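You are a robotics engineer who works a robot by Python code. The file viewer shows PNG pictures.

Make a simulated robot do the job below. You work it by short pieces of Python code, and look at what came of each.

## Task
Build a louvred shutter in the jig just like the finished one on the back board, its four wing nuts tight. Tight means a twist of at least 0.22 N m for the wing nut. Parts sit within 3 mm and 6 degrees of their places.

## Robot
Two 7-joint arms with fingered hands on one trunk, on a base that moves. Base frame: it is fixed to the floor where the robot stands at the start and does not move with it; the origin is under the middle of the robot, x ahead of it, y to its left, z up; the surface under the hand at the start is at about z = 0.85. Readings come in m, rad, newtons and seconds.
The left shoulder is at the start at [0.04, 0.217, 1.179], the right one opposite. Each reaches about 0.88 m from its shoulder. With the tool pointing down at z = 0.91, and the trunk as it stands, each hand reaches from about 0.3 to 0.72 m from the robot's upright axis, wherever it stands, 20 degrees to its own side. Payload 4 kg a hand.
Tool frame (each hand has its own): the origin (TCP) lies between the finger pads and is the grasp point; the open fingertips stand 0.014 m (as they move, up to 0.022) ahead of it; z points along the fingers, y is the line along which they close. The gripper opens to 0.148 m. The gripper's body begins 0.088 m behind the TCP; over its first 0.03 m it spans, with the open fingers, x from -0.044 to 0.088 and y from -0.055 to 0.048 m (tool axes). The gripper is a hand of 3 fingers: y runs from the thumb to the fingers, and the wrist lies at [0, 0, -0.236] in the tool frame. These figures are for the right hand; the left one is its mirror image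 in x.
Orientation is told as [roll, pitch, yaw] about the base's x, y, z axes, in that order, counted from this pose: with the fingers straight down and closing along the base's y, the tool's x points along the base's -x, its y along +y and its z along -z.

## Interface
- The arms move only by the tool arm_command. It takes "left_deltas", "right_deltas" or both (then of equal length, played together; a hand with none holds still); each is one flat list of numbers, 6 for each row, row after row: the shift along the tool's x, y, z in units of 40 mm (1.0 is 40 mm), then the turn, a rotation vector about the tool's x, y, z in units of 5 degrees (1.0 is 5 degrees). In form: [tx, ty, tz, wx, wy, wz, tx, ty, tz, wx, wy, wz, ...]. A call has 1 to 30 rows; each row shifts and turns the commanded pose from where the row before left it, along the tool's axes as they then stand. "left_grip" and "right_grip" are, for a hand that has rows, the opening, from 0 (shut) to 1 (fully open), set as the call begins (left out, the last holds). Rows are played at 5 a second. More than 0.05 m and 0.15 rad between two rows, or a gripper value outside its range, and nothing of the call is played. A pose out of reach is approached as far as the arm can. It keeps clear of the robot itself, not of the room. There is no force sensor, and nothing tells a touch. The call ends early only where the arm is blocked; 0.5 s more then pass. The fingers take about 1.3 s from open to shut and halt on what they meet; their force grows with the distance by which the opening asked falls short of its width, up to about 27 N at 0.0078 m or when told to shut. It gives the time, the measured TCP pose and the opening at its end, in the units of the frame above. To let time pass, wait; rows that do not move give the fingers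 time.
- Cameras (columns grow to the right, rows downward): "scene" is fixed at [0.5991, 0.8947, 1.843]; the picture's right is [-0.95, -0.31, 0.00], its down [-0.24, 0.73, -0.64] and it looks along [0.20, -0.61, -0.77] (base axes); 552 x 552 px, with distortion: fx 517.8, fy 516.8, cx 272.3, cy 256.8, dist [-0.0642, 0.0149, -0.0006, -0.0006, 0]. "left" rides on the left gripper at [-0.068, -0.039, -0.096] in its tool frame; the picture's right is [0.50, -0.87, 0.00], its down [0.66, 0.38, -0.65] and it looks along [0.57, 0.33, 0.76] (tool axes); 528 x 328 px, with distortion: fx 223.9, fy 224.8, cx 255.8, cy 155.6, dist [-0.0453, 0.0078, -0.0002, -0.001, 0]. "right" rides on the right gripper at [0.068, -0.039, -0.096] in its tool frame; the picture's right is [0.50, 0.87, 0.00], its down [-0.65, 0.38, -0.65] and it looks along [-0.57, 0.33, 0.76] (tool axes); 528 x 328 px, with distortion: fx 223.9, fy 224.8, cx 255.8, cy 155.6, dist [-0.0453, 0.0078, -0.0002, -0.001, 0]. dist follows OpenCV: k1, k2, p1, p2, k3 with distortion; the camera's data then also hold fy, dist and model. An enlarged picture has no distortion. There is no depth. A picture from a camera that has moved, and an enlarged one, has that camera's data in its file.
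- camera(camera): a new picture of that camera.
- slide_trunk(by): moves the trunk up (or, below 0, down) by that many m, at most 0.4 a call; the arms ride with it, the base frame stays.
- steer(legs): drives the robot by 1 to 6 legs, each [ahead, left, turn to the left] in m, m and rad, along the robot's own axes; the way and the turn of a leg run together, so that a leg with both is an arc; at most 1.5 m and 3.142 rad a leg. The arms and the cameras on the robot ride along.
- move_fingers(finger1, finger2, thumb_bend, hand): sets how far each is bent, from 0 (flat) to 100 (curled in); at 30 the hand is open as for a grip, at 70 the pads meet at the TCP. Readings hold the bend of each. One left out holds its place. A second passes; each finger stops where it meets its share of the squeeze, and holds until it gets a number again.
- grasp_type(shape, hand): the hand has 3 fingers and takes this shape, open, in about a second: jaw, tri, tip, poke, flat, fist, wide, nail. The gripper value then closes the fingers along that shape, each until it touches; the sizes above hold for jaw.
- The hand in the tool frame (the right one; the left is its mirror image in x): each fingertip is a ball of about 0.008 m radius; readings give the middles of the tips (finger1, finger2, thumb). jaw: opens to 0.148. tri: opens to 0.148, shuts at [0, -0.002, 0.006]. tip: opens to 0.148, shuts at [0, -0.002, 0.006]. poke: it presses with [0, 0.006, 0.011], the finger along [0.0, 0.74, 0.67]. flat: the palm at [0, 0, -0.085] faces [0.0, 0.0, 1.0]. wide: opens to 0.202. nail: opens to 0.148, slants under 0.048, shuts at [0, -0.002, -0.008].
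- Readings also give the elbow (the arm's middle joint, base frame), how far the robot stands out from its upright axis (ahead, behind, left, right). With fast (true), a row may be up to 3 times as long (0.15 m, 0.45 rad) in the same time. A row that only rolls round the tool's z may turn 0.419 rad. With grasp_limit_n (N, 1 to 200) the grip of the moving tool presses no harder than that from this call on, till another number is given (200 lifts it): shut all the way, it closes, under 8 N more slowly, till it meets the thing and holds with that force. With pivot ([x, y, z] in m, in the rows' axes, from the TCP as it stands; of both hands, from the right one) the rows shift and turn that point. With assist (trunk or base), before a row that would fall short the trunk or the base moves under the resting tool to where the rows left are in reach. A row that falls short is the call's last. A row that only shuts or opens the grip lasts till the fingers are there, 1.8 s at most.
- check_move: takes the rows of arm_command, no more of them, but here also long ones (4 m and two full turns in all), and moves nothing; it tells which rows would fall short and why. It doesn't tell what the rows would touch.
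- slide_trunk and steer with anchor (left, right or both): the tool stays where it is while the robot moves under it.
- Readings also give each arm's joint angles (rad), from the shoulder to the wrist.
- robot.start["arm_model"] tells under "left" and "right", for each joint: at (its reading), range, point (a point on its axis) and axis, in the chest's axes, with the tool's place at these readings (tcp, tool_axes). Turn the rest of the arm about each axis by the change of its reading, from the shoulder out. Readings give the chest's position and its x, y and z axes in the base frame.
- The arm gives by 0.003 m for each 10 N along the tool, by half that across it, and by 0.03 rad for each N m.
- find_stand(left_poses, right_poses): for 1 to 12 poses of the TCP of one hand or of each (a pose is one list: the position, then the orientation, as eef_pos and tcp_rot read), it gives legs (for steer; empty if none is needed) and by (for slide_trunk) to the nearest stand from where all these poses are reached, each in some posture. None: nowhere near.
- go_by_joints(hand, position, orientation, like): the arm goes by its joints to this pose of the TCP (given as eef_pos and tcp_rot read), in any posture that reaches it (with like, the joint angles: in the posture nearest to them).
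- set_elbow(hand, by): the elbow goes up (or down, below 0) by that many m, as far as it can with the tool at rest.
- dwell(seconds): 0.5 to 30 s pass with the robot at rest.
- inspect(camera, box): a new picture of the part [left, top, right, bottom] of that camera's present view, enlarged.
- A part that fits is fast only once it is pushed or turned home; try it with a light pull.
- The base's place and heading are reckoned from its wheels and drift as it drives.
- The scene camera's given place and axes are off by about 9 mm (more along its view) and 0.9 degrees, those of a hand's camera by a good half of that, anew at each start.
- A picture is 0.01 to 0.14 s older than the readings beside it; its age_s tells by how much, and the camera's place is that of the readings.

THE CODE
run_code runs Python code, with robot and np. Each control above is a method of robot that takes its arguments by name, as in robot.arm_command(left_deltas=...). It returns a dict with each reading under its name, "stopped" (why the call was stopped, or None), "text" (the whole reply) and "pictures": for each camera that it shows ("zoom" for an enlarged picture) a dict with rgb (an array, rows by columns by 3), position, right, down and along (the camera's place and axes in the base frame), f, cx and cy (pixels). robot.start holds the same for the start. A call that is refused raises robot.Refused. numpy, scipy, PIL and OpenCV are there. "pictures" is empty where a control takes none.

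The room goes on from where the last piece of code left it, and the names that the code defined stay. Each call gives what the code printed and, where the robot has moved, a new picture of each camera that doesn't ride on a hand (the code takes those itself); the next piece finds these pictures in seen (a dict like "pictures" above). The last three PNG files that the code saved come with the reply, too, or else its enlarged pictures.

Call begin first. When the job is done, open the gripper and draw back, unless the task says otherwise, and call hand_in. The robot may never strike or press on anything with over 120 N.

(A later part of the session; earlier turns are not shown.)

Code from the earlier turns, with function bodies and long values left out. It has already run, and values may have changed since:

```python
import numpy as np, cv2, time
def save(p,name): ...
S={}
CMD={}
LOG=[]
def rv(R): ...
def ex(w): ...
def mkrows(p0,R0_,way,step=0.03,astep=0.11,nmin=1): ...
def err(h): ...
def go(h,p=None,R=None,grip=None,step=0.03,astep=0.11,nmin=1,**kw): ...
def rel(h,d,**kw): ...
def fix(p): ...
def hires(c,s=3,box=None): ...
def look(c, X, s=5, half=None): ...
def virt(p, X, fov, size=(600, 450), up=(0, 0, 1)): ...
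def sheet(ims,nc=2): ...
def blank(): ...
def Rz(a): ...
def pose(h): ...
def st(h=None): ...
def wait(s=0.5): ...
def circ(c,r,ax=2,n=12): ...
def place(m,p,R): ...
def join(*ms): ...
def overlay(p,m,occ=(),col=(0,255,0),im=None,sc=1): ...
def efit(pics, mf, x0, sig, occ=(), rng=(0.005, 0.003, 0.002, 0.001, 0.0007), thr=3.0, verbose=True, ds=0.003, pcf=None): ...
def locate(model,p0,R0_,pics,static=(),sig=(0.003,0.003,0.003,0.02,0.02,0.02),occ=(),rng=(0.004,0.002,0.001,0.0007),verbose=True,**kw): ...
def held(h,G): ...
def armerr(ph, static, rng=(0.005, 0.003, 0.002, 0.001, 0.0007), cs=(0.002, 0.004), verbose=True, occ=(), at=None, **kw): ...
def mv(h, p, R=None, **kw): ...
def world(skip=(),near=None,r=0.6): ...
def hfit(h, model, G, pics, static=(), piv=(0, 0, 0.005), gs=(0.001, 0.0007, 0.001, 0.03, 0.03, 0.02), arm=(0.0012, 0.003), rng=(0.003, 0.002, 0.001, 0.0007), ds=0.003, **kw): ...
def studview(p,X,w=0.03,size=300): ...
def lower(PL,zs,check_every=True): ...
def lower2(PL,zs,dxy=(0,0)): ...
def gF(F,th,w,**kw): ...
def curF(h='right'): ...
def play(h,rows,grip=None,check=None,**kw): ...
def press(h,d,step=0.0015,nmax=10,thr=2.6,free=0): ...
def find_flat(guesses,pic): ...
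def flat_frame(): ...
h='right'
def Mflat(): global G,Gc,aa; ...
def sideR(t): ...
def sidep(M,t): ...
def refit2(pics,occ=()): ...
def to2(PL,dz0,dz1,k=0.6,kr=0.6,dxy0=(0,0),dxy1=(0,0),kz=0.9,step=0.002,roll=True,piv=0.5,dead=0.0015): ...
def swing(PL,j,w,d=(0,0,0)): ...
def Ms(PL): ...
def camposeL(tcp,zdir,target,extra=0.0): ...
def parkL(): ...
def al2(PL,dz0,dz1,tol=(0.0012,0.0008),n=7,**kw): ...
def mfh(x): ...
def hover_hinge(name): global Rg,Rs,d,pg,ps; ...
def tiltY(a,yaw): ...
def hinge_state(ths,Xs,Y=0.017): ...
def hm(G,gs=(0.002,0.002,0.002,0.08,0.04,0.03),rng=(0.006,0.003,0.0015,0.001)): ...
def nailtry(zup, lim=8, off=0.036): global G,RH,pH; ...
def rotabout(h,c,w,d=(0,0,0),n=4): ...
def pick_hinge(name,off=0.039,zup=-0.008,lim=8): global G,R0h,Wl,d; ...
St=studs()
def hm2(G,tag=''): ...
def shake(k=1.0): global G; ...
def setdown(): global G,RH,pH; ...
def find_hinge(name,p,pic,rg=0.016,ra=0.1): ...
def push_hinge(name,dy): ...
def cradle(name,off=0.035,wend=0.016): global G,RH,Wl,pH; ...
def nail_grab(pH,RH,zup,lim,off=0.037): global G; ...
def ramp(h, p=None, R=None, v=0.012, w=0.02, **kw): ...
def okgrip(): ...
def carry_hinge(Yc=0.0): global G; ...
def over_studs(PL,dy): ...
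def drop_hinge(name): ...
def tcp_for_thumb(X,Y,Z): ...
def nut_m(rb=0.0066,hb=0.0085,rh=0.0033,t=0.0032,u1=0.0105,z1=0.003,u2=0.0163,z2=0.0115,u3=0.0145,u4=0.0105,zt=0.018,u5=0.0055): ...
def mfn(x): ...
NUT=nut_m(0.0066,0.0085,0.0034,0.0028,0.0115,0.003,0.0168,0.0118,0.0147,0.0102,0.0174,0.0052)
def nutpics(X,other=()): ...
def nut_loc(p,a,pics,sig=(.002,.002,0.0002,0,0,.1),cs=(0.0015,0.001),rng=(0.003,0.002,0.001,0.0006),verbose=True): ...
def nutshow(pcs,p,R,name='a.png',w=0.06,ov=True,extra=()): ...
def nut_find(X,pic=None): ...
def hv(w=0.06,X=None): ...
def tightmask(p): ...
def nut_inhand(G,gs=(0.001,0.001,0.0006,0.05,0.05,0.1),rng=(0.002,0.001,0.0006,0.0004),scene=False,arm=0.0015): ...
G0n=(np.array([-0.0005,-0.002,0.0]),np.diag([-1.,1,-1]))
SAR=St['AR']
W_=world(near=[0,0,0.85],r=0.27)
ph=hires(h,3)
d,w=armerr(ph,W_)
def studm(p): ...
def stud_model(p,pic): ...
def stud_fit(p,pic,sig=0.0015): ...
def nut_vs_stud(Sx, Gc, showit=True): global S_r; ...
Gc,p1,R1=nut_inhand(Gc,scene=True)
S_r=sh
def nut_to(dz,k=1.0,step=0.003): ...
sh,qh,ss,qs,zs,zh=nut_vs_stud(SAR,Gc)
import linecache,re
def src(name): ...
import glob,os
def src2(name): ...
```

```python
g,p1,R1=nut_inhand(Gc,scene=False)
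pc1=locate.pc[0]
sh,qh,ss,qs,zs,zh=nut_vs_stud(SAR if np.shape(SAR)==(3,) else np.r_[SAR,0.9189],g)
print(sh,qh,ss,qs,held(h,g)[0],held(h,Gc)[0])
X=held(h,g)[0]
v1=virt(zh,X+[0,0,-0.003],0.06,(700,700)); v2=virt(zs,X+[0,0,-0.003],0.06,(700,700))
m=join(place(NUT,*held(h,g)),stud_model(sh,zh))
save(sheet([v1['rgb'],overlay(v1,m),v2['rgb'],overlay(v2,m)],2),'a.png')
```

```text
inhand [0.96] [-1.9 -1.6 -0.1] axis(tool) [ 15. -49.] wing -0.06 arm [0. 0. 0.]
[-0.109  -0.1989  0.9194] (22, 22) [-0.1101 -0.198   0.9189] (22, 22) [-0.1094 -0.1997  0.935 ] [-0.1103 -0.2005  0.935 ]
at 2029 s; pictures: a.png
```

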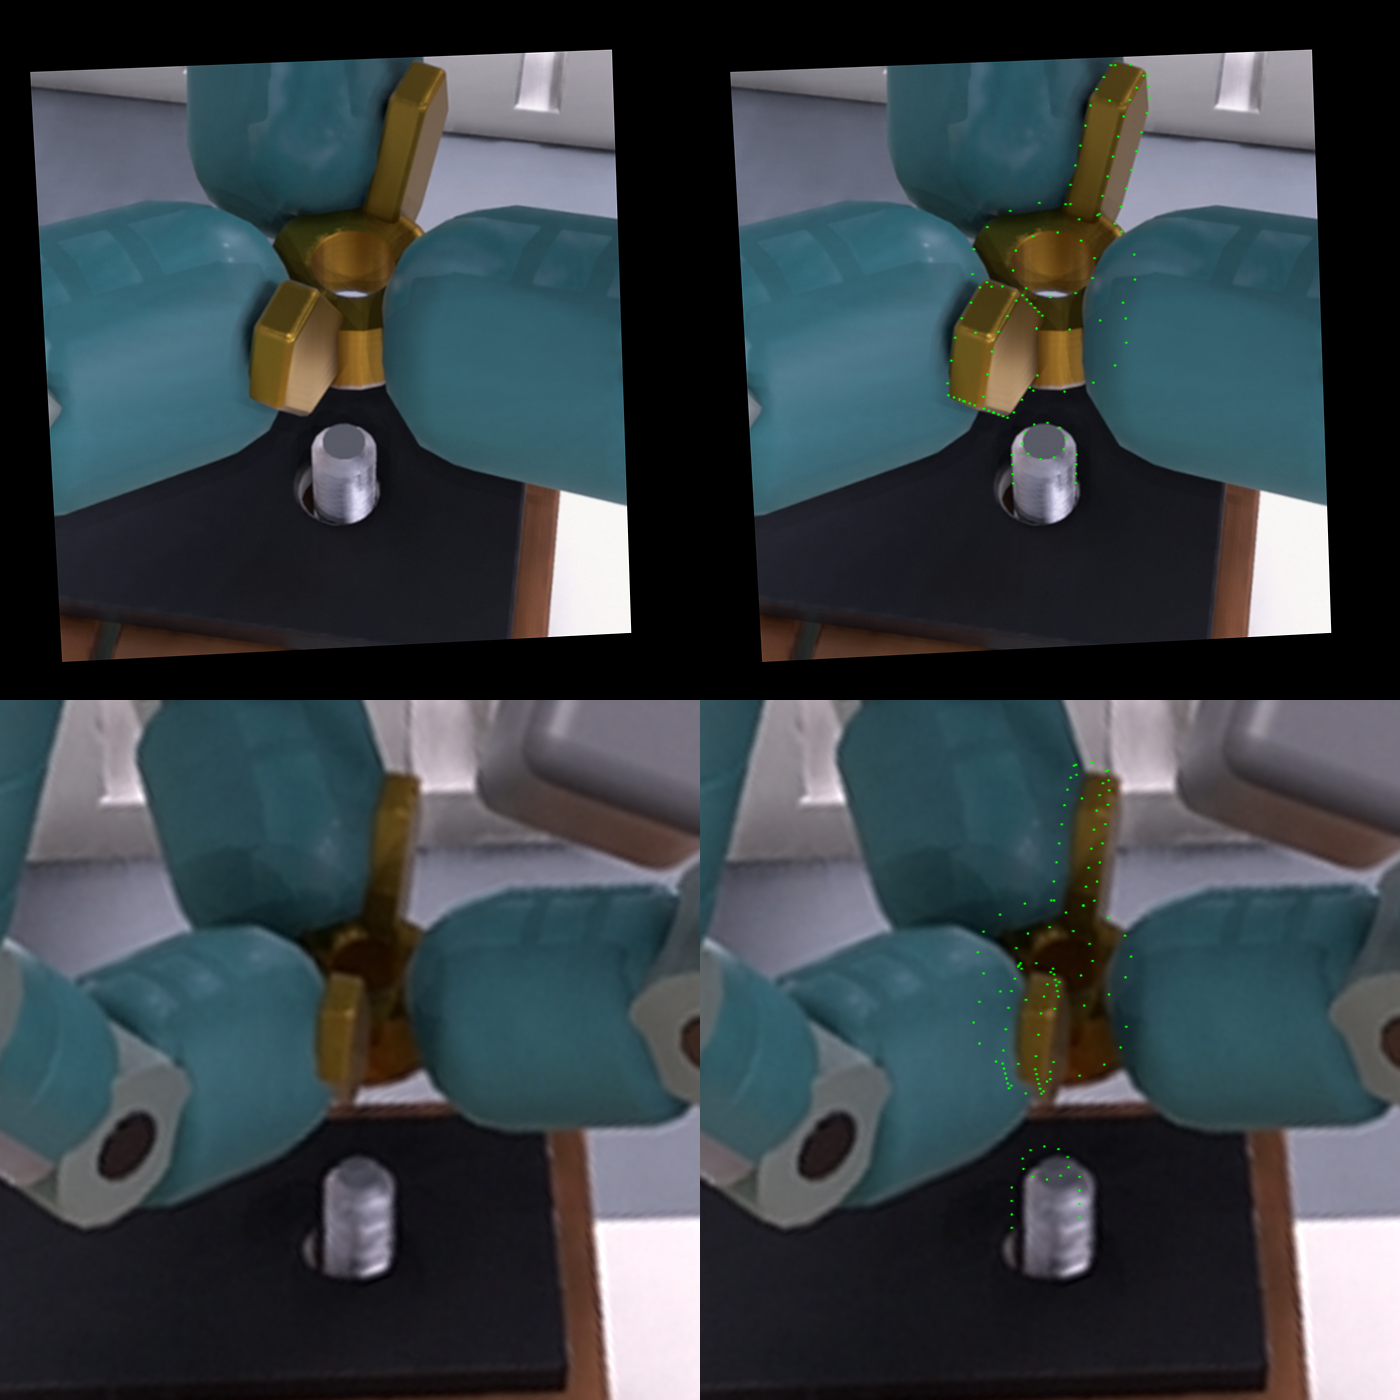

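```python
Gc=g; S_r=sh.copy()
p,R=held(h,Gc); ax=R[:,2]; print(ax)
w=np.cross(ax,[0,0,1.0])*0.8
rotabout(h,p,w,n=4)
print(held(h,Gc)[1][:,2]); 
nut_to(0.008,0.7); nut_to(0.003,0.5)
def nv(name='a.png',w=0.05,fit=True):
    global S_r
    X=np.r_[SAR[:2],0.9189]
    sh,qh,ss,qs,zs,zh=nut_vs_stud(X,Gc)
    p,R=held(h,Gc)
    print('stud',sh,qh,'nut-stud',((p-sh)*1e3).round(1),'axis',(R[:2,2]*1e3).round(0))
    v1=virt(zh,p+[0,0,0.002],w,(600,600)); v2=virt(zs,p+[0,0,0.002],w,(600,600))
    m=join(place(NUT,p,R),stud_model(sh,zh))
    save(sheet([v1['rgb'],overlay(v1,m),v2['rgb'],overlay(v2,m)],2),name)
    return sh
sh=nv()
```

```text
[-0.0434  0.031   0.9986]
[-0.007   0.0068  1.    ]
  nut-stud mm [0.5 0.4 6.9] err z -0.5
  nut-stud mm [-0.5  0.9  2.1] err z -1.3
stud [-0.1087 -0.199   0.9194] (22, 13) nut-stud [-0.9  1.   2.1] axis [-6.  7.]
at 2032 s; pictures: scene, a.png
```

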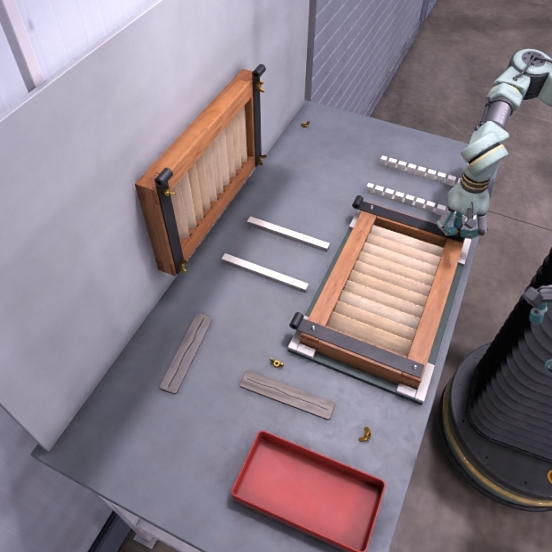

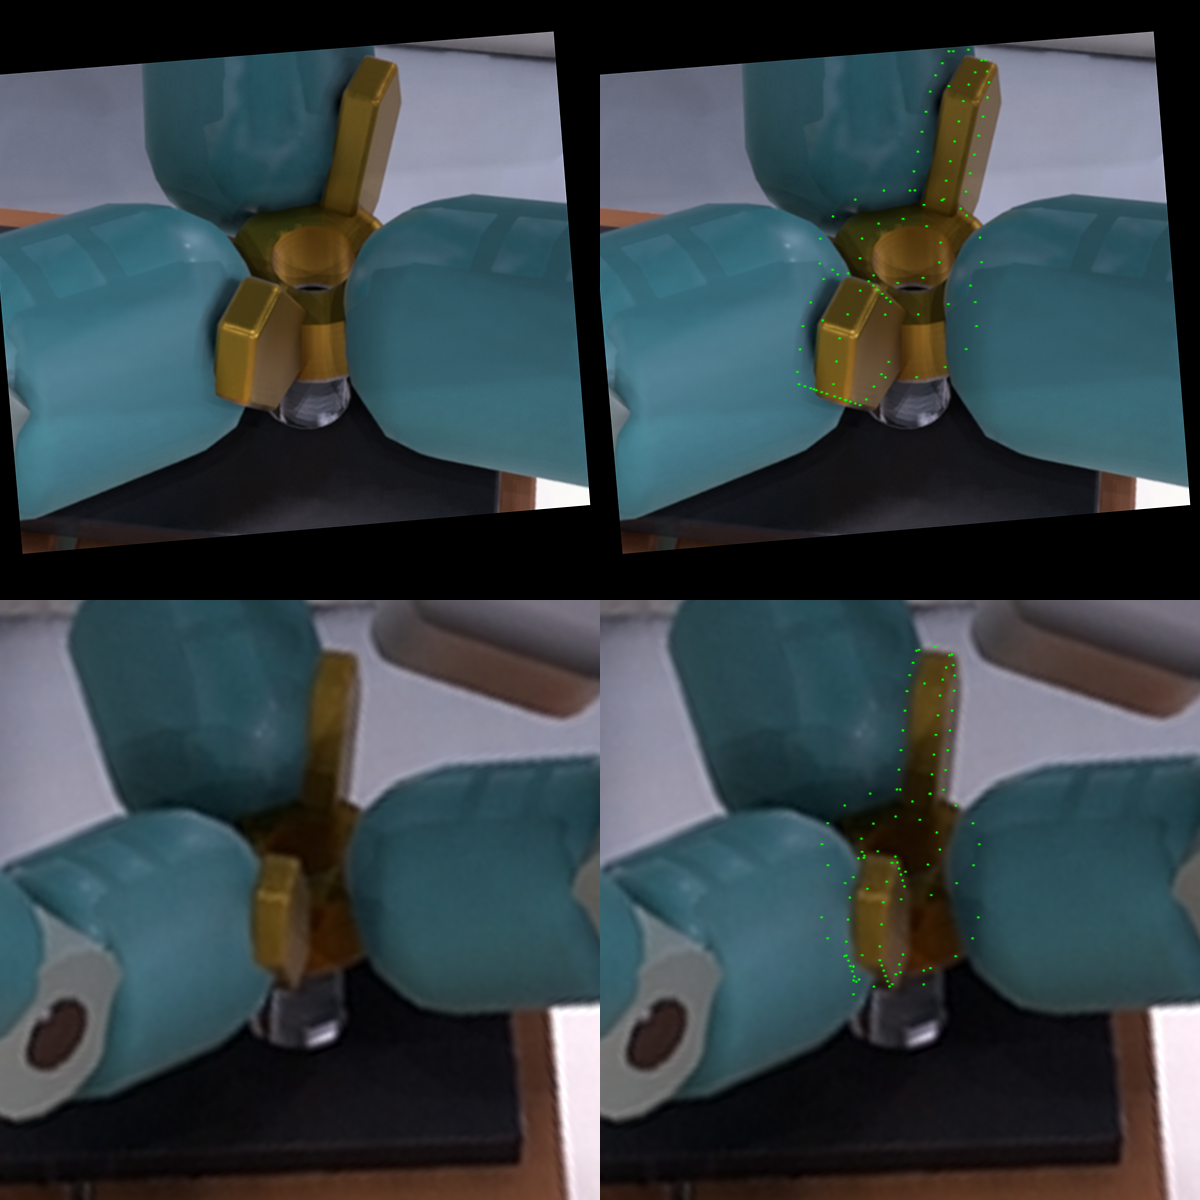

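```python
g,p1,R1=nut_inhand(Gc); Gc=g
print(((held(h,Gc)[0]-S_r)*1e3).round(1))
nut_to(0.0,0.4); wait(0.5)
g,p1,R1=nut_inhand(Gc); Gc=g
print(((held(h,Gc)[0]-S_r)*1e3).round(1),err(h))
sh=nv()
```

```text
inhand [0.98] [-1.5 -2.8  0. ] axis(tool) [  1. -58.] wing -0.06 arm [-0.  0. -0.]
[-1.5  1.7  2. ]
  nut-stud mm [-1.2  0.4  1.4] err z 0.1
inhand [0.97] [-1.1 -3.2  0.1] axis(tool) [  1. -60.] wing -0.06 arm [-0. -0.  0.]
[-1.6  0.8  0.9] (array([-0.0895, -1.4405, -0.4045]), array([-1.7388,  0.9433,  3.9906]))
stud [-0.1088 -0.199   0.9194] (22, 13) nut-stud [-1.8  0.8  0.9] axis [-21.  -4.]
at 2033 s; pictures: scene, a.png
```

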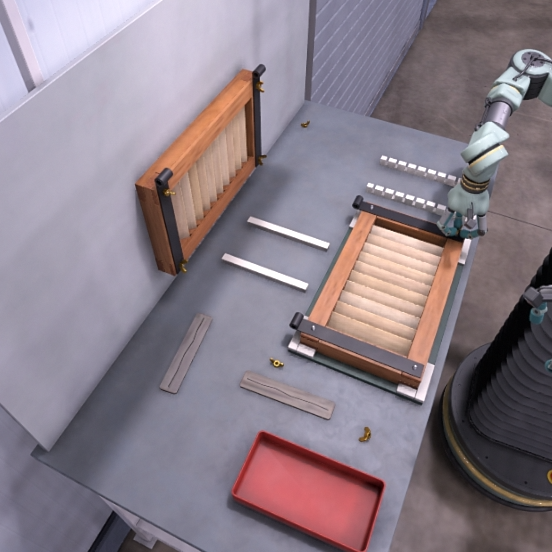

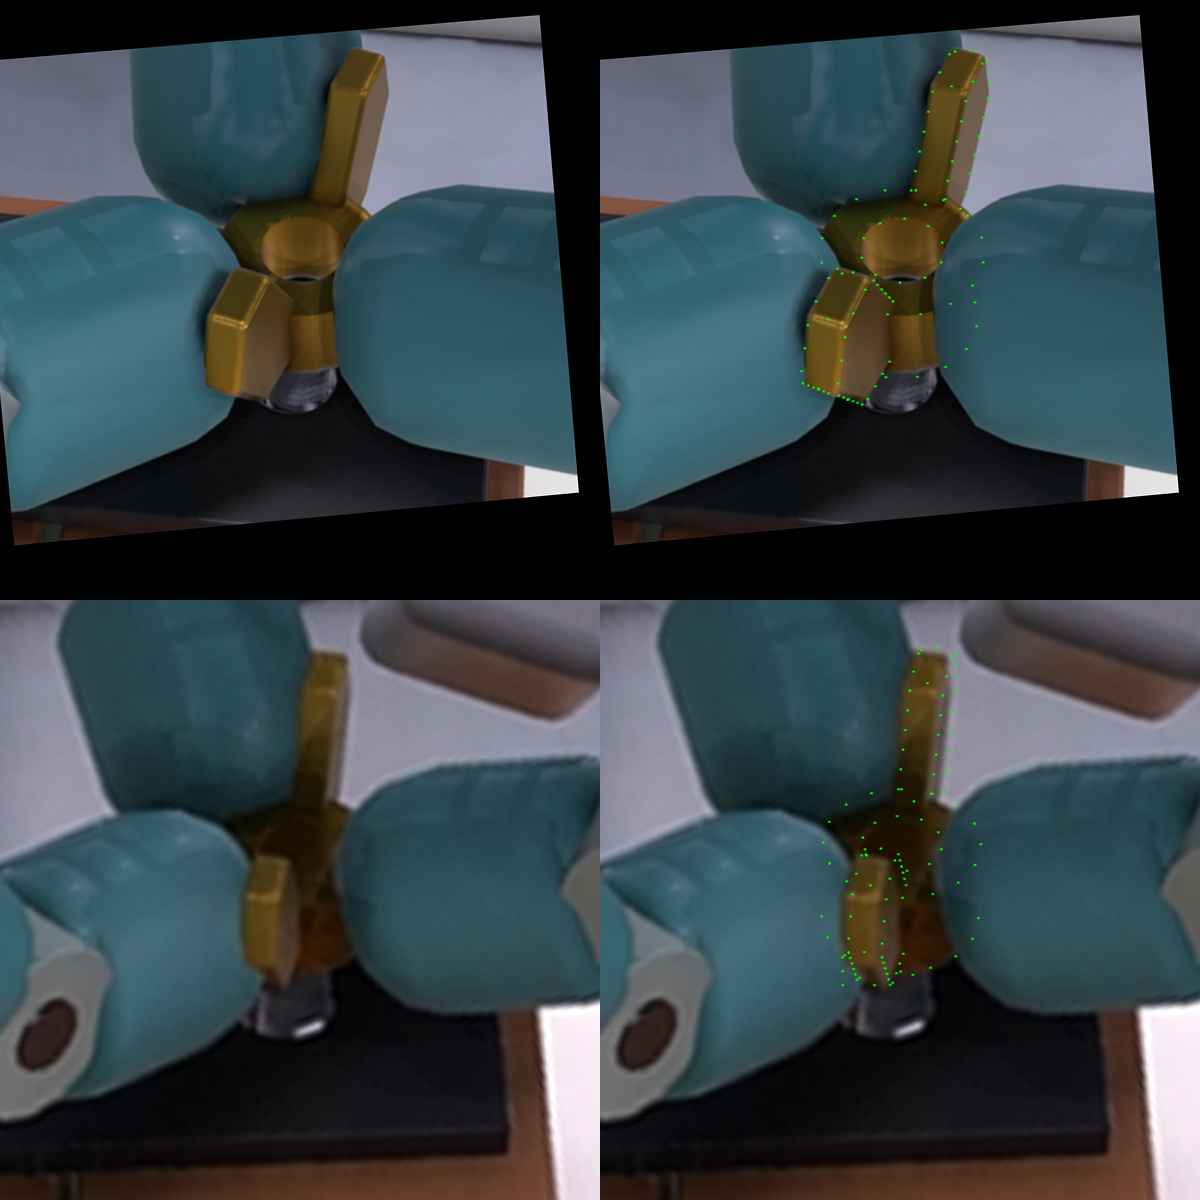

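```python
def circ(c,r,n=24,a0=0,a1=2*np.pi):
    t=np.linspace(a0,a1,n+1);P=np.array(c)+r*np.c_[np.cos(t),np.sin(t),0*t];return np.array(list(zip(P[:-1],P[1:])))
def tips(): return {k:np.round(v,4) for k,v in S.items() if 'right' in k and ('tip' in k or 'bend' in k or 'finger' in k) and not isinstance(v,(dict,str))}
print([k for k in S if 'right' in k])
ims=[]
for i in range(3):
    rel(h,[0,0,-0.001]); wait(0.5)
    g,p1,R1=nut_inhand(Gc); Gc=g
    print(((held(h,Gc)[0]-S_r)*1e3).round(1),err(h)[0].round(1),S['right_opening'])
    X=held(h,Gc)[0]
    ims.append(virt(look(h,X+[0,0,0.003],6,34),X,0.05,(500,500))['rgb'])
    ims.append(virt(look('scene',X+[0,0,0.003],6,22),X,0.05,(500,500))['rgb'])
save(sheet(ims[0::2]+ims[1::2],3),'a.png')
```

```text
['right_eef_pos', 'right_tcp_rot', 'right_opening', 'right_shape', 'right_bend', 'right_fingertips', 'right_joint angles', 'right_elbow', "right joints allow a turn about the tool's z of", 'right hand out of reach, approached as far as the arm can']
inhand [0.72] [-1.  -3.8  0.2] axis(tool) [  9. -61.] wing -0.06 arm [ 0. -0. -0.]
[-2.8  2.1 -0.8] [-0.7 -0.5 -1. ] 0.0114
inhand [0.73] [-1.  -4.   0.2] axis(tool) [ 19. -68.] wing -0.08 arm [ 0. -0.  0.]
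[-3.7  2.2 -1.3] [-1.5 -0.3 -0.5] 0.0115
inhand [0.94] [-0.1 -3.9  0.3] axis(tool) [ 10. -72.] wing -0.10 arm [-0. -0. -0.]
[-2.6  2.4 -2.2] [-0.7 -1.  -0.3] 0.0112
at 2037 s; pictures: scene, a.png
```

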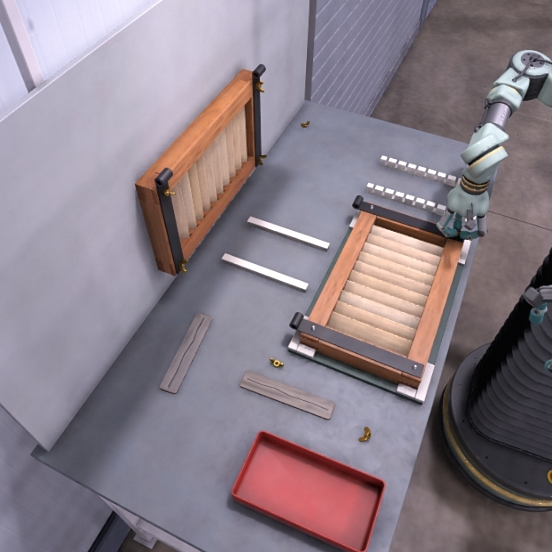

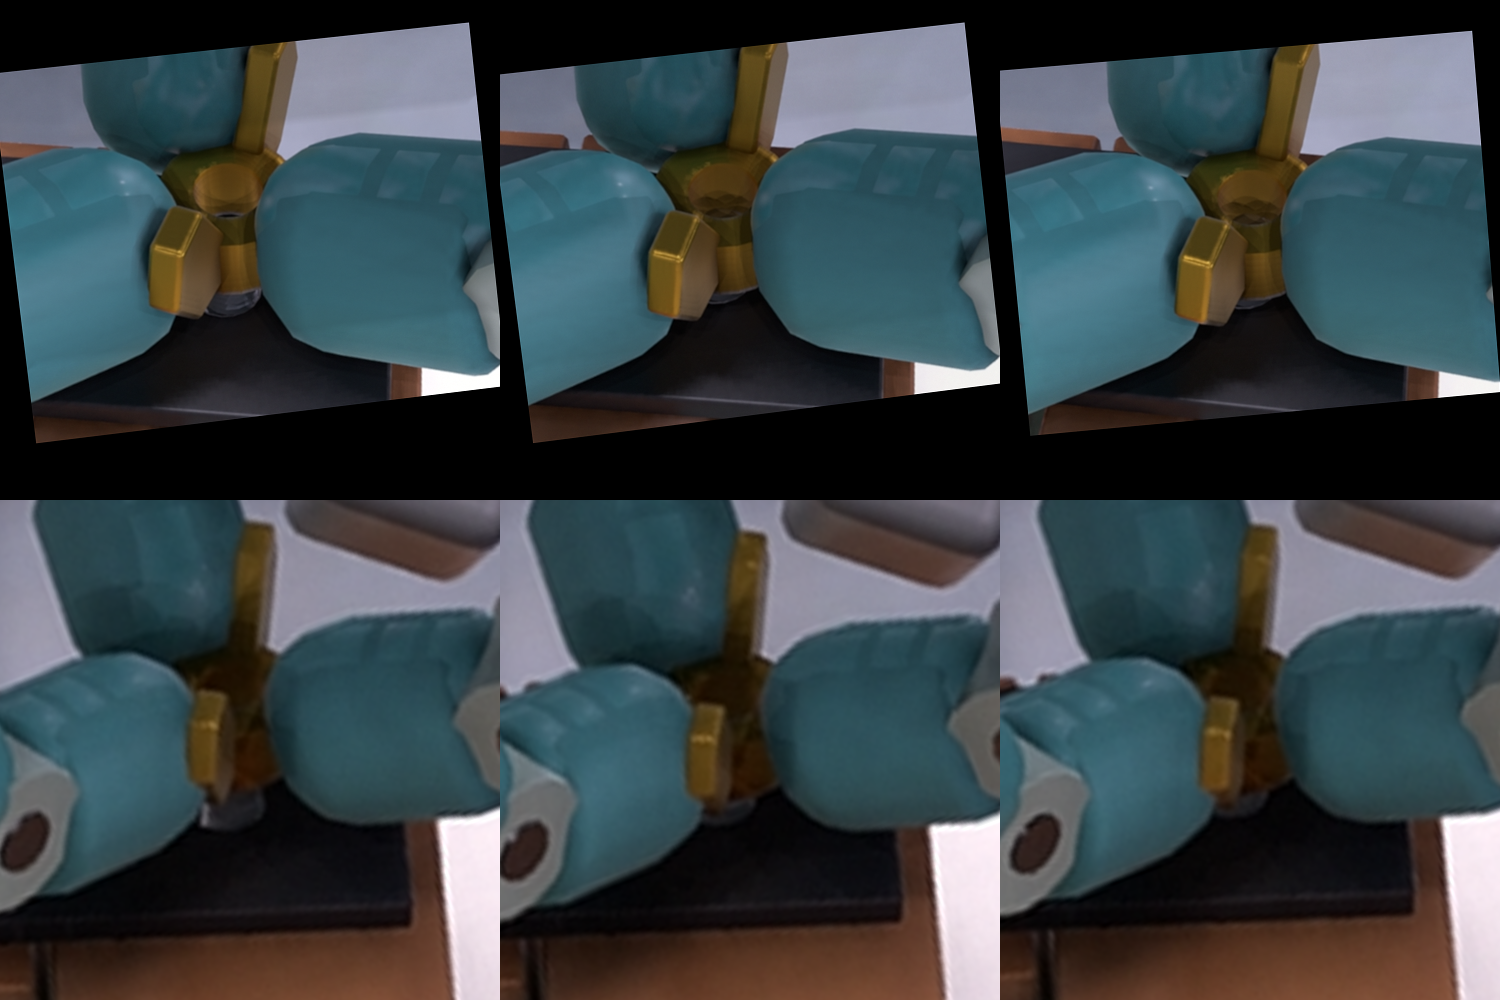

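```python
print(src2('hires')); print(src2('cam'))
for r in LOG[-14:]:
    print(r.get('time'),r['right_opening'],r['right_bend'],{k:np.round(np.array(v)*1e3,1).tolist() for k,v in r['right_fingertips'].items()} if isinstance(r['right_fingertips'],dict) else r['right_fingertips'])
z=look(h,held(h,Gc)[0],6,34); pt,Rt=pose(h); print(Rt.T@(z['position']-pt))
```

```text
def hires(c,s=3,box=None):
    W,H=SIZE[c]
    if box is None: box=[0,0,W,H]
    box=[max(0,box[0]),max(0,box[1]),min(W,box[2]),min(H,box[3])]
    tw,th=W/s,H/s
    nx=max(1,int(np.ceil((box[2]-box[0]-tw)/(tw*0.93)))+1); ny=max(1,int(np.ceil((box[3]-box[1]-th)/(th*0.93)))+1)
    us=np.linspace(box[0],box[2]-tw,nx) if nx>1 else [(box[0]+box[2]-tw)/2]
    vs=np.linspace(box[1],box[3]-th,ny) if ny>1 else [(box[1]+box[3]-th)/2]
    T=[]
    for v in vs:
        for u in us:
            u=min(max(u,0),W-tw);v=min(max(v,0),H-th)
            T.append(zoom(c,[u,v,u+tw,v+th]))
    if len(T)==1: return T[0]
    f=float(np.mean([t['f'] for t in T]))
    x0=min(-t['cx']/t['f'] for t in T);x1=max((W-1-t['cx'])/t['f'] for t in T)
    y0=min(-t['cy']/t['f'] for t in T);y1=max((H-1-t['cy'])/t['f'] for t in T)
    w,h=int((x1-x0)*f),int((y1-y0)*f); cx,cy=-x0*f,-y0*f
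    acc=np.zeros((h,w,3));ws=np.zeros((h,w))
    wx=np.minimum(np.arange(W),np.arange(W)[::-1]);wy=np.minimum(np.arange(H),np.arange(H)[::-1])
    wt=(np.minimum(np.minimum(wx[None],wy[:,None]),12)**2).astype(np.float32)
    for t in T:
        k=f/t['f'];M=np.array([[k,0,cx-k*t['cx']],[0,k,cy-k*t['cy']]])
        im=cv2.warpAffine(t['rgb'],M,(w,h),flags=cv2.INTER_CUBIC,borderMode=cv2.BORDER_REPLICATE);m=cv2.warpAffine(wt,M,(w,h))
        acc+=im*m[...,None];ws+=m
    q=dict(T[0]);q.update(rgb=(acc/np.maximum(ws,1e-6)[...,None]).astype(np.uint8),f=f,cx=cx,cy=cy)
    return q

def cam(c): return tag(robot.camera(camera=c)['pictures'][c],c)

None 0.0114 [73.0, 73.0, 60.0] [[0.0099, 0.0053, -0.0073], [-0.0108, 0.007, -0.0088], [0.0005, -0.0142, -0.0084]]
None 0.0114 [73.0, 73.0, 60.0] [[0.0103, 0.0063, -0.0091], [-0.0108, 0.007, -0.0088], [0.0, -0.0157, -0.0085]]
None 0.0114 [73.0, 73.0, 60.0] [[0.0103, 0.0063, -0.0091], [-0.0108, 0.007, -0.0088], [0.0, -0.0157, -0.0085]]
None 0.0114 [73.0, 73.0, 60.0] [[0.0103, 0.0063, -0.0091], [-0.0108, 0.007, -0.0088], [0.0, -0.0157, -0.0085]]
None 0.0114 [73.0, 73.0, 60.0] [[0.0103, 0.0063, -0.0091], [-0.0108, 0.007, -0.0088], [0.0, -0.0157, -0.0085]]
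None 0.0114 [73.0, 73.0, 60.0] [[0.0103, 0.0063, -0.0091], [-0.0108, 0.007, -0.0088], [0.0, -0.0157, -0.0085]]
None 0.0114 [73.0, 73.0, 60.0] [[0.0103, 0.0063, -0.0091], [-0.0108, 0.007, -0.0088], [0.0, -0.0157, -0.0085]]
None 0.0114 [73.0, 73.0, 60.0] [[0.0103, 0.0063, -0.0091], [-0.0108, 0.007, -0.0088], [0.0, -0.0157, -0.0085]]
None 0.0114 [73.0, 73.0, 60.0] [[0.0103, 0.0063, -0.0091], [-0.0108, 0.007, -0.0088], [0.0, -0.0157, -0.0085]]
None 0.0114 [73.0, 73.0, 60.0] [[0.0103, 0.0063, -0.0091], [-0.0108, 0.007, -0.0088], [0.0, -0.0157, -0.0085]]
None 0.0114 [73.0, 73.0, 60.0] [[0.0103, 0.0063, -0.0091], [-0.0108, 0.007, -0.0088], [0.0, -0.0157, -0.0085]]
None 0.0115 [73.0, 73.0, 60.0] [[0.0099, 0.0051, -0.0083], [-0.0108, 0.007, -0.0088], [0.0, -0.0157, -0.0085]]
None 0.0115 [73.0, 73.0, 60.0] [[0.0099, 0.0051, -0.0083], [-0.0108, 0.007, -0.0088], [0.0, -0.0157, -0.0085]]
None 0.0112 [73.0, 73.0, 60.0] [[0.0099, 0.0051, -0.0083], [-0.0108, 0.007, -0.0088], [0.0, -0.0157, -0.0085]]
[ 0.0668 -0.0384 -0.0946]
at 2037 s; pictures: 7161_zoom.png, 7162_zoom.png
```

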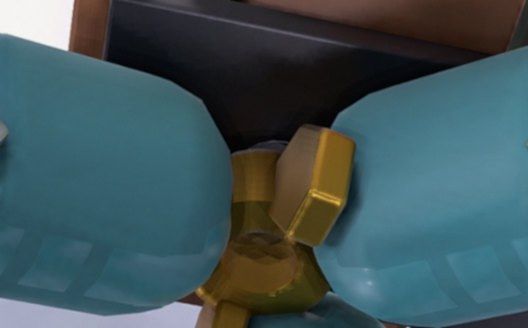

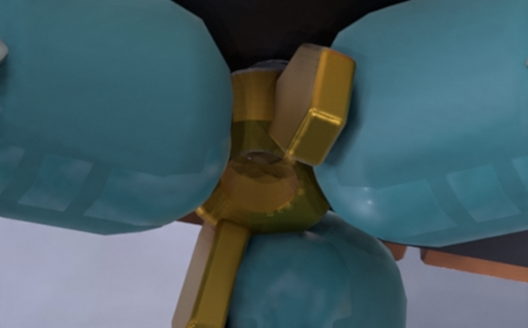

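```python
def ncheck(ims=None,w=0.05):
    global Gc
    X=held(h,Gc)[0]; z=look(h,X+[0,0,0.005],6,34); pt,Rt=pose(h)
    pics=[tightmask(z)]
    hfit(h,NUT,Gc,pics,(),Gc[0]+Gc[1]@[0,0,0.008],(0.001,0.001,0.0006,0.05,0.05,0.1),arm=(0.0015,0.001),rng=(0.003,0.002,0.001,0.0006,0.0004),ds=0.0007)
    g=hfit.Gcam
    if hfit.q[0]>0.8: Gc=g
    print('q',hfit.q,'G',(g[0]*1e3).round(1),(g[1][:2,2]*1e3).round(0),'wing %.2f'%np.arctan(g[1][1,0]/g[1][0,0]),'cam',(Rt.T@(z['position']-pt)*1e3).round(1),'nut-S',((held(h,g)[0]-S_r)*1e3).round(1),'err',err(h)[0].round(1),err(h)[1].round(0),S['right_opening'])
    if ims is not None:
        X=held(h,Gc)[0]
        ims.append(virt(z,X,w,(450,450))['rgb']); ims.append(virt(look('scene',X+[0,0,0.003],6,22),X,w,(450,450))['rgb'])
ims=[]
for i in range(3):
    rel(h,[0,0,-0.001]); wait(0.5); ncheck(ims)
save(sheet(ims[0::2]+ims[1::2],3),'a.png')
```

```text
q [0.67] G [ 0.4 -4.5  0.5] [ 33. -59.] wing -0.10 cam [ 67.8 -36.1 -94.4] nut-S [-3.8  2.8 -2.3] err [-1.5 -1.4  0.8] [-2.  1.  4.] 0.0116
q [0.64] G [ 0.3 -4.6  0.5] [ 37. -51.] wing -0.10 cam [ 67.8 -36.1 -94.4] nut-S [-3.9  2.6 -2.6] err [-1.5 -1.5  1.5] [-2.  1.  4.] 0.0118
q [0.66] G [ 0.2 -4.7  0.5] [ 17. -67.] wing -0.10 cam [ 68.  -36.9 -95.4] nut-S [-3.6  2.  -4.5] err [-1.1 -1.9  0.5] [-2. -0.  2.] 0.0122
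at 2039 s; pictures: scene, a.png
```

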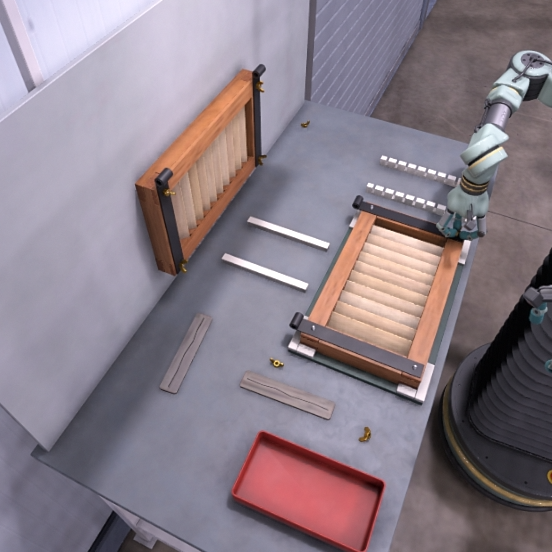

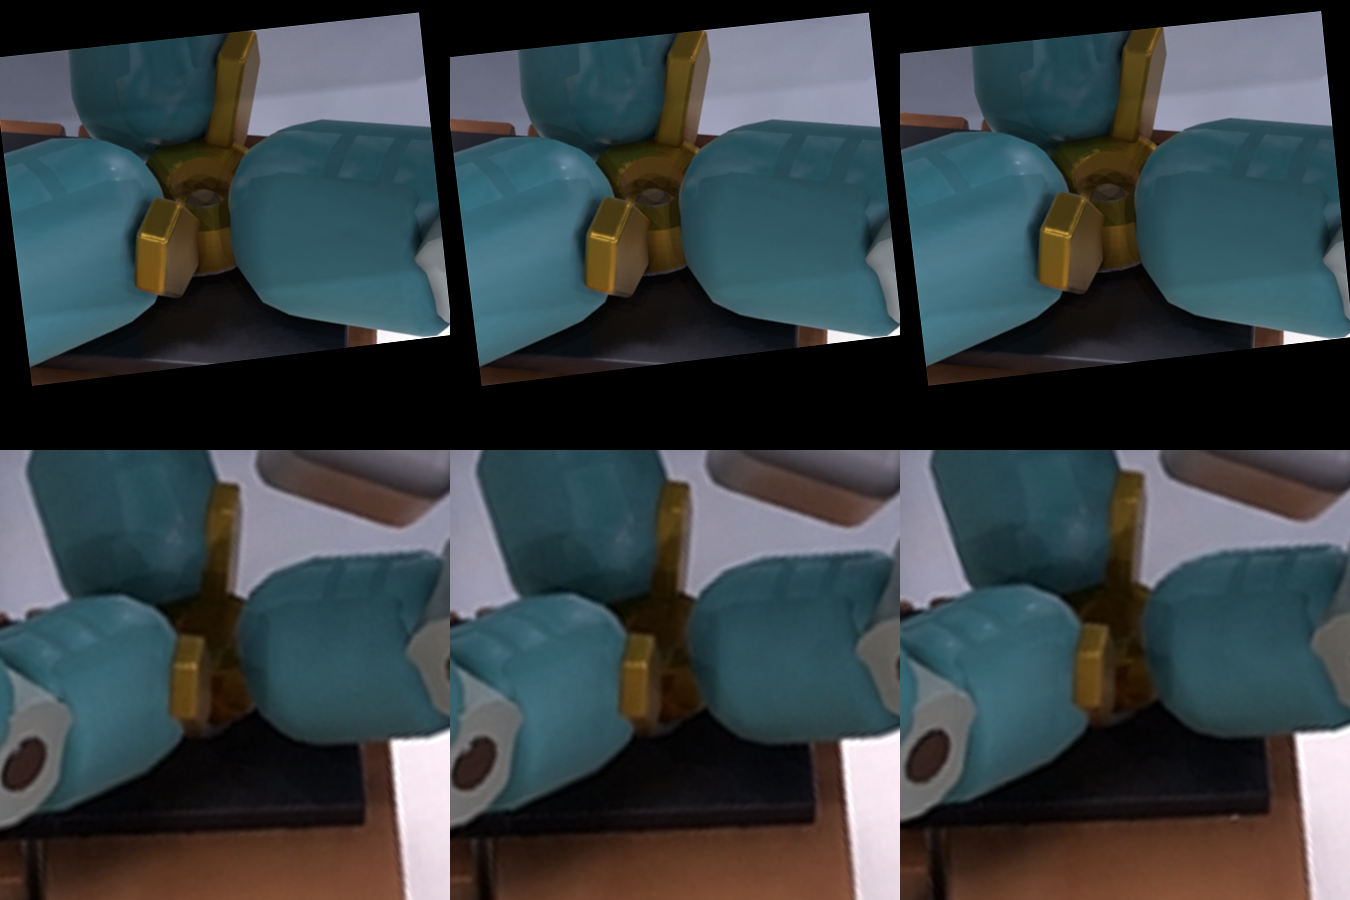

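```python
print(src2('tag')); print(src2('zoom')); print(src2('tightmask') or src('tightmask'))
for i in range(3):
    r=robot.camera(camera=h); pt,Rt=np.array(r['right_eef_pos']) if 'right_eef_pos' in r else None,None
    print({k:v for k,v in r.items() if k not in('pictures',)}) if i==0 else None
    print(r['pictures'][h]['position'],r['pictures'][h]['along'],pt,S['right_eef_pos'])
r=wait(0.5); print(r['text'])
blank()
```

```text
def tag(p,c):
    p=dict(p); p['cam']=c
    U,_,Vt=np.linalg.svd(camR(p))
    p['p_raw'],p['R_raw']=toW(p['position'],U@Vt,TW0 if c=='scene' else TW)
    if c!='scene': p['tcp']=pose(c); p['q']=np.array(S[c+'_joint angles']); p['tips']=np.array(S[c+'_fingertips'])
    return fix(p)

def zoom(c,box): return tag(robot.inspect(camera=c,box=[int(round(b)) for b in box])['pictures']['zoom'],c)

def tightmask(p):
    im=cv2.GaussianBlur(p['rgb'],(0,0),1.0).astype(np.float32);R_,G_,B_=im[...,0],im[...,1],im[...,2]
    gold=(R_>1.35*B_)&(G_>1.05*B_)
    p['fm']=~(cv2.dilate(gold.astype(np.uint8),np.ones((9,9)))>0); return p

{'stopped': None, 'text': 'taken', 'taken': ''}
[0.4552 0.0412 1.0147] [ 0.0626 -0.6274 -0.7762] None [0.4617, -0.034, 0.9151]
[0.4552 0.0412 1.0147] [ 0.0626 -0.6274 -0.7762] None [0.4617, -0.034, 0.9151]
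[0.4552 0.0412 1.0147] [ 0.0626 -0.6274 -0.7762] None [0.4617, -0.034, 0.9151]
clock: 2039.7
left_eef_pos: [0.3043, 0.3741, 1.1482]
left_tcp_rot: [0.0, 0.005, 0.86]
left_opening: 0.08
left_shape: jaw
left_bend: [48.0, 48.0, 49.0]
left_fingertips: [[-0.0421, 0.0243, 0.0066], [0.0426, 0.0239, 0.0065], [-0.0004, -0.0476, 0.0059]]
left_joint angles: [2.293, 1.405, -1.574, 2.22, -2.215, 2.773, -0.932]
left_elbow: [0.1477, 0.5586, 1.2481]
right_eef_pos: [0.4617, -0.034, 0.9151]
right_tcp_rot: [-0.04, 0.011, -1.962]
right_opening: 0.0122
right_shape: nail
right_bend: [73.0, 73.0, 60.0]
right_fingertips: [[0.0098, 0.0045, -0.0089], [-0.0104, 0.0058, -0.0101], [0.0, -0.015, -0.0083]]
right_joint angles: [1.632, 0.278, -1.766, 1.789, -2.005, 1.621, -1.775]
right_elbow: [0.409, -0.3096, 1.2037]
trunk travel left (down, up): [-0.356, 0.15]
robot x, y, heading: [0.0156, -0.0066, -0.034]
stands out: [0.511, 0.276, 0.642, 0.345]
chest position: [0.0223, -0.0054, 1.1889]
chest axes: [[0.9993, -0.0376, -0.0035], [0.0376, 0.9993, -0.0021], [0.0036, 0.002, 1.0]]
at 2040 s; pictures: scene, z.png
```

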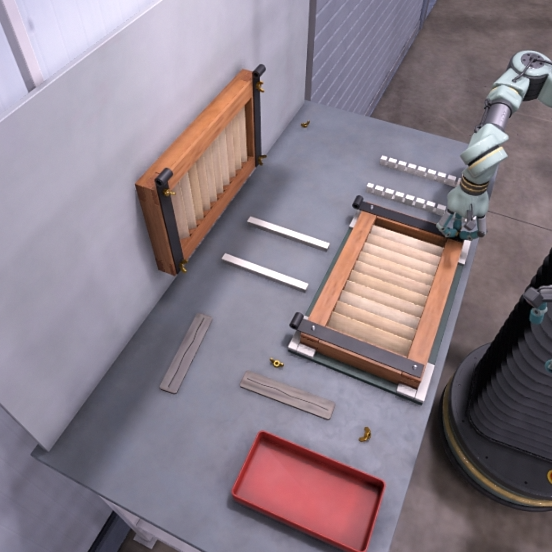

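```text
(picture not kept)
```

```python
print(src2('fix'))
found={}
def scan(o,d=0):
    if isinstance(o,dict):
        if 'p_raw' in o and 'tcp' in o and o.get('cam')=='right':
            pt,Rt=o['tcp']; found[tuple(np.round(o['p_raw'],4))]=(Rt.T@(o['p_raw']-pt),Rt.T@o['R_raw']); return
        if d<3:
            for v in list(o.values()): scan(v,d+1)
    elif isinstance(o,(list,tuple)) and d<3 and len(o)<500:
        for v in o: scan(v,d+1)
for k,v in list(globals().items()):
    if k not in('LOG','found','__builtins__'): scan(v)
P=np.array([v[0] for v in found.values()]);print(len(P),np.median(P,0)*1e3,P.std(0)*1e3,1.48*np.median(abs(P-np.median(P,0)),0)*1e3)
R0m=list(found.values())[0][1]
Wv=np.array([rv(R0m.T@v[1]) for v in found.values()]);print(np.median(Wv,0)*1e3,1.48*np.median(abs(Wv-np.median(Wv,0)),0)*1e3)
MNT=(np.median(P,0),R0m@ex(np.median(Wv,0)))
blank()
```

```text
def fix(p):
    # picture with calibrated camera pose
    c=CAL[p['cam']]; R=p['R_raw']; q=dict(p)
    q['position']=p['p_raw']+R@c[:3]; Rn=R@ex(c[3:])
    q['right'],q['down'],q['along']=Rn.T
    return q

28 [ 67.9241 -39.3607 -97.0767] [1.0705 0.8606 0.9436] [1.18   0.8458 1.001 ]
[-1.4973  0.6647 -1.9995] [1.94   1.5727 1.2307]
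at 2040 s; pictures: z.png
```

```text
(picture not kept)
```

```python
MNT=(np.array([0.0679,-0.0392,-0.0964]),MNT[1])
def rigid(p):
    pt,Rt=p['tcp']; q=dict(p); q['p_raw']=pt+Rt@MNT[0]; q['R_raw']=Rt@MNT[1]; return fix(q)
def ncheck(ims=None,w=0.05,ov=True,G=None):
    global Gc
    G=Gc if G is None else G
    X=held(h,G)[0]; z=rigid(look(h,X+[0,0,0.005],6,34)); pt,Rt=pose(h)
    pics=[tightmask(z)]; best=None
    for d in ([0,0,0],[0,0.0012,0],[0,-0.0012,0],[0.0015,0,0],[-0.0015,0,0]):
        G0=(G[0]+d,G[1])
        hfit(h,NUT,G0,pics,(),G0[0]+G0[1]@[0,0,0.008],(0.001,0.001,0.0006,0.05,0.05,0.1),arm=(1e-5,1e-5),rng=(0.002,0.001,0.0006,0.0004),ds=0.0007)
        if best is None or hfit.q[0]>best[0]: best=(hfit.q[0],hfit.Gcam)
        if best[0]>0.92: break
    q,g=best
    if q>0.8: Gc=g
    print('q',q,'G',(g[0]*1e3).round(1),(g[1][:2,2]*1e3).round(0),'wing %.2f'%np.arctan(g[1][1,0]/g[1][0,0]),'nut',(held(h,g)[0]*1e3).round(1),'err',err(h)[0].round(1),err(h)[1].round(0),S['right_opening'])
    if ims is not None:
        X=held(h,g)[0]; v=virt(z,X,w,(450,450))
        ims.append(overlay(v,place(NUT,*held(h,g))) if ov else v['rgb']); ims.append(virt(look('scene',X+[0,0,0.003],6,22),X,w,(450,450))['rgb'])
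ims=[]; ncheck(ims,G=(np.array([-0.001,-0.0025,0]),Gc[1])); save(sheet(ims,2),'a.png')
```

```text
q 0.93 G [ 0.6 -2.9  0.4] [ 10. -57.] wing -0.10 nut [-110.8 -197.1  914.8] err [-1.1 -1.9  0.5] [-2. -0.  2.] 0.0122
at 2040 s; pictures: a.png
```

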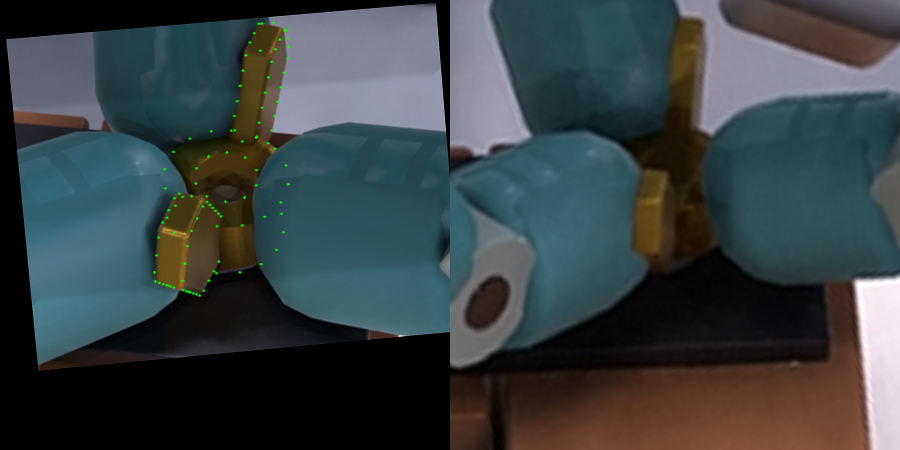

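```python
def turn(a,dz=0.0,g=None,da=0.12,**kw):
    # turn clockwise (seen from above) by a about the vertical through tool point g
    g=np.array([0,-0.0026,0]) if g is None else np.asarray(g,float)
    pc,Rc=CMD[h]; c=pc+Rc@g; n=int(np.ceil(abs(a)/da))+2
    s=np.minimum(np.minimum(np.arange(1,n+1),np.arange(n,0,-1)),2.0); s=np.cumsum(s)/s.sum()
    way=[(c+Rz(-a*t)@(pc-c)+[0,0,dz*t],Rz(-a*t)@Rc) for t in s]
    return play(h,mkrows(pc,Rc,way,1,1),**kw)
ims=[]
for i in range(2):
    turn(0.8,-0.0002); wait(0.5); ncheck(ims,ov=False)
save(sheet(ims[0::2]+ims[1::2],2),'a.png'); st(h)
```

```text
q 0.84 G [ 1.1 -2.8  0.6] [  8. -16.] wing -0.09 nut [-109.1 -198.1  915.7] err [-0.3 -3.   1.8] [ 3. -1.  6.] 0.012
q 0.89 G [-0.2 -3.5  0.6] [20.  6.] wing -0.08 nut [-110.4 -198.3  915.4] err [-0.9 -3.4  1.7] [-0.  1.  6.] 0.013
right [-0.1114 -0.2017  0.9159] [-0.04   0.012  2.806] open 0.013 err [-0.9 -3.4  1.7] [-0.  1.  6.] q [ 1.5   0.31 -1.58  1.86 -2.25  1.84 -0.22] elb [-0.14 -0.49  1.16]
at 2045 s; pictures: scene, a.png
```

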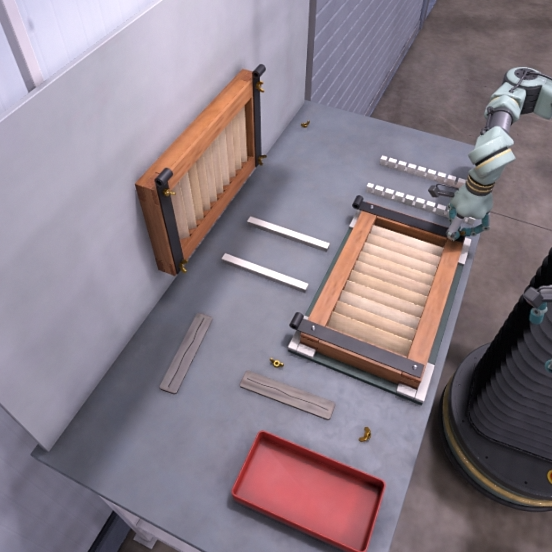

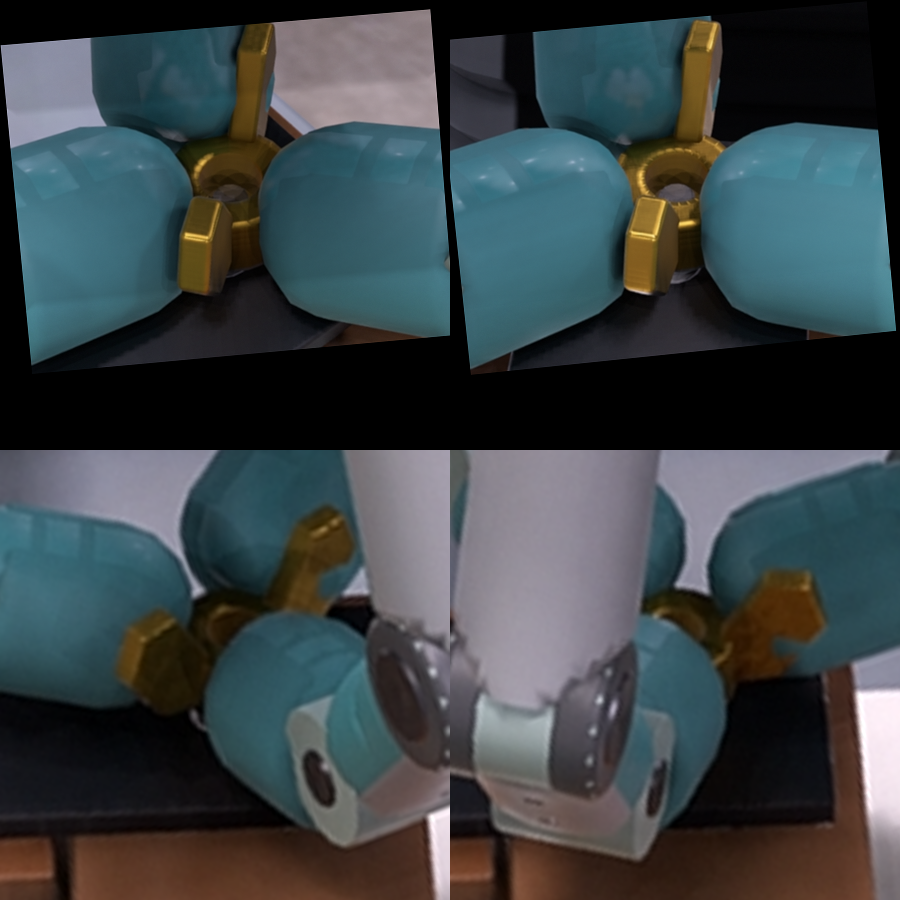

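```python
g0=np.array([-0.0003,-0.0023,0])
def recentre(XY,g=None,k=0.5):
    g=g0 if g is None else g
    pt,Rt=pose(h); e=np.array(XY[:2])-(pt+Rt@g)[:2]; return np.r_[e*k,0]
def turn2(a,d=(0,0,0),g=None,da=0.12,**kw):
    g=g0 if g is None else np.asarray(g,float)
    pc,Rc=CMD[h]; c=pc+Rc@g; n=int(np.ceil(abs(a)/da))+2
    s=np.minimum(np.minimum(np.arange(1,n+1),np.arange(n,0,-1)),2.0); s=np.cumsum(s)/s.sum()
    way=[(c+Rz(-a*t)@(pc-c)+np.array(d)*t,Rz(-a*t)@Rc) for t in s]
    return play(h,mkrows(pc,Rc,way,1,1),**kw)
print(robot.start['arm_model']['right'])
ims=[]
for i in range(3):
    turn2(0.8,recentre(St['AR'])+[0,0,-0.0002]); wait(0.5); ncheck(ims,ov=False); print(S['right_joint angles'][6])
save(sheet(ims[0::2]+ims[1::2],3),'a.png'); st(h)
```

```text
{'at': [1.87518, 1.05994, -1.31685, 2.19545, -2.05425, 2.41938, 1.87326], 'range': [[-1.15192, 2.96706], [-0.40143, 2.56563], [-2.56563, 2.56563], [0.03491, 2.51327], [-2.86234, 2.86234], [-2.86234, 2.86234], [-3.00197, 3.00197]], 'point': [[0.0351, -0.1453, 0.0011], [0.0351, -0.2154, 0.0012], [0.0861, -0.311, 0.0175], [0.2271, -0.5197, 0.0706], [0.2796, -0.4531, 0.1109], [0.3397, -0.2842, 0.1703], [0.3401, -0.2842, 0.1153]], 'axis': [[0.0, -1.0, 0.001], [0.3037, -0.0009, -0.9528], [0.4659, -0.8722, 0.1493], [-0.5027, -0.122, 0.8558], [0.3182, 0.8944, 0.3144], [-0.2547, 0.8264, -0.5022], [0.0069, -0.0003, -1.0]], 'slides': [False, False, False, False, False, False, False], 'tcp': [0.3413, -0.2843, -0.0654], 'tool_axes': [[-1.0, -0.0003, -0.0069], [-0.0003, 1.0, -0.0003], [0.0069, -0.0003, -1.0]]}
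q 0.86 G [ 0.1 -3.3  0.5] [29. 38.] wing -0.09 nut [-109.5 -198.4  914.7] err [-0.9 -3.1  1. ] [ 1.  0. -1.] 0.0121
0.503
q 0.78 G [ 0.9 -3.4  0.5] [ 2. 33.] wing -0.12 nut [-109.9 -200.9  915.8] err [-1.1 -4.3  2.3] [1. 5. 5.] 0.0116
1.201
q 0.87 G [ 0.5 -3.8  0.7] [17. 42.] wing -0.10 nut [-110.4 -200.2  914.7] err [-1.  -4.   1.6] [-0. -2.  6.] 0.0116
1.962
right [-0.1114 -0.1965  0.9152] [-0.042  0.011  0.406] open 0.0116 err [-1.  -4.   1.6] [-0. -2.  6.] q [ 1.37  0.23 -1.41  1.8  -2.53  2.21  1.96] elb [-0.15 -0.46  1.11]
at 2054 s; pictures: scene, a.png
```

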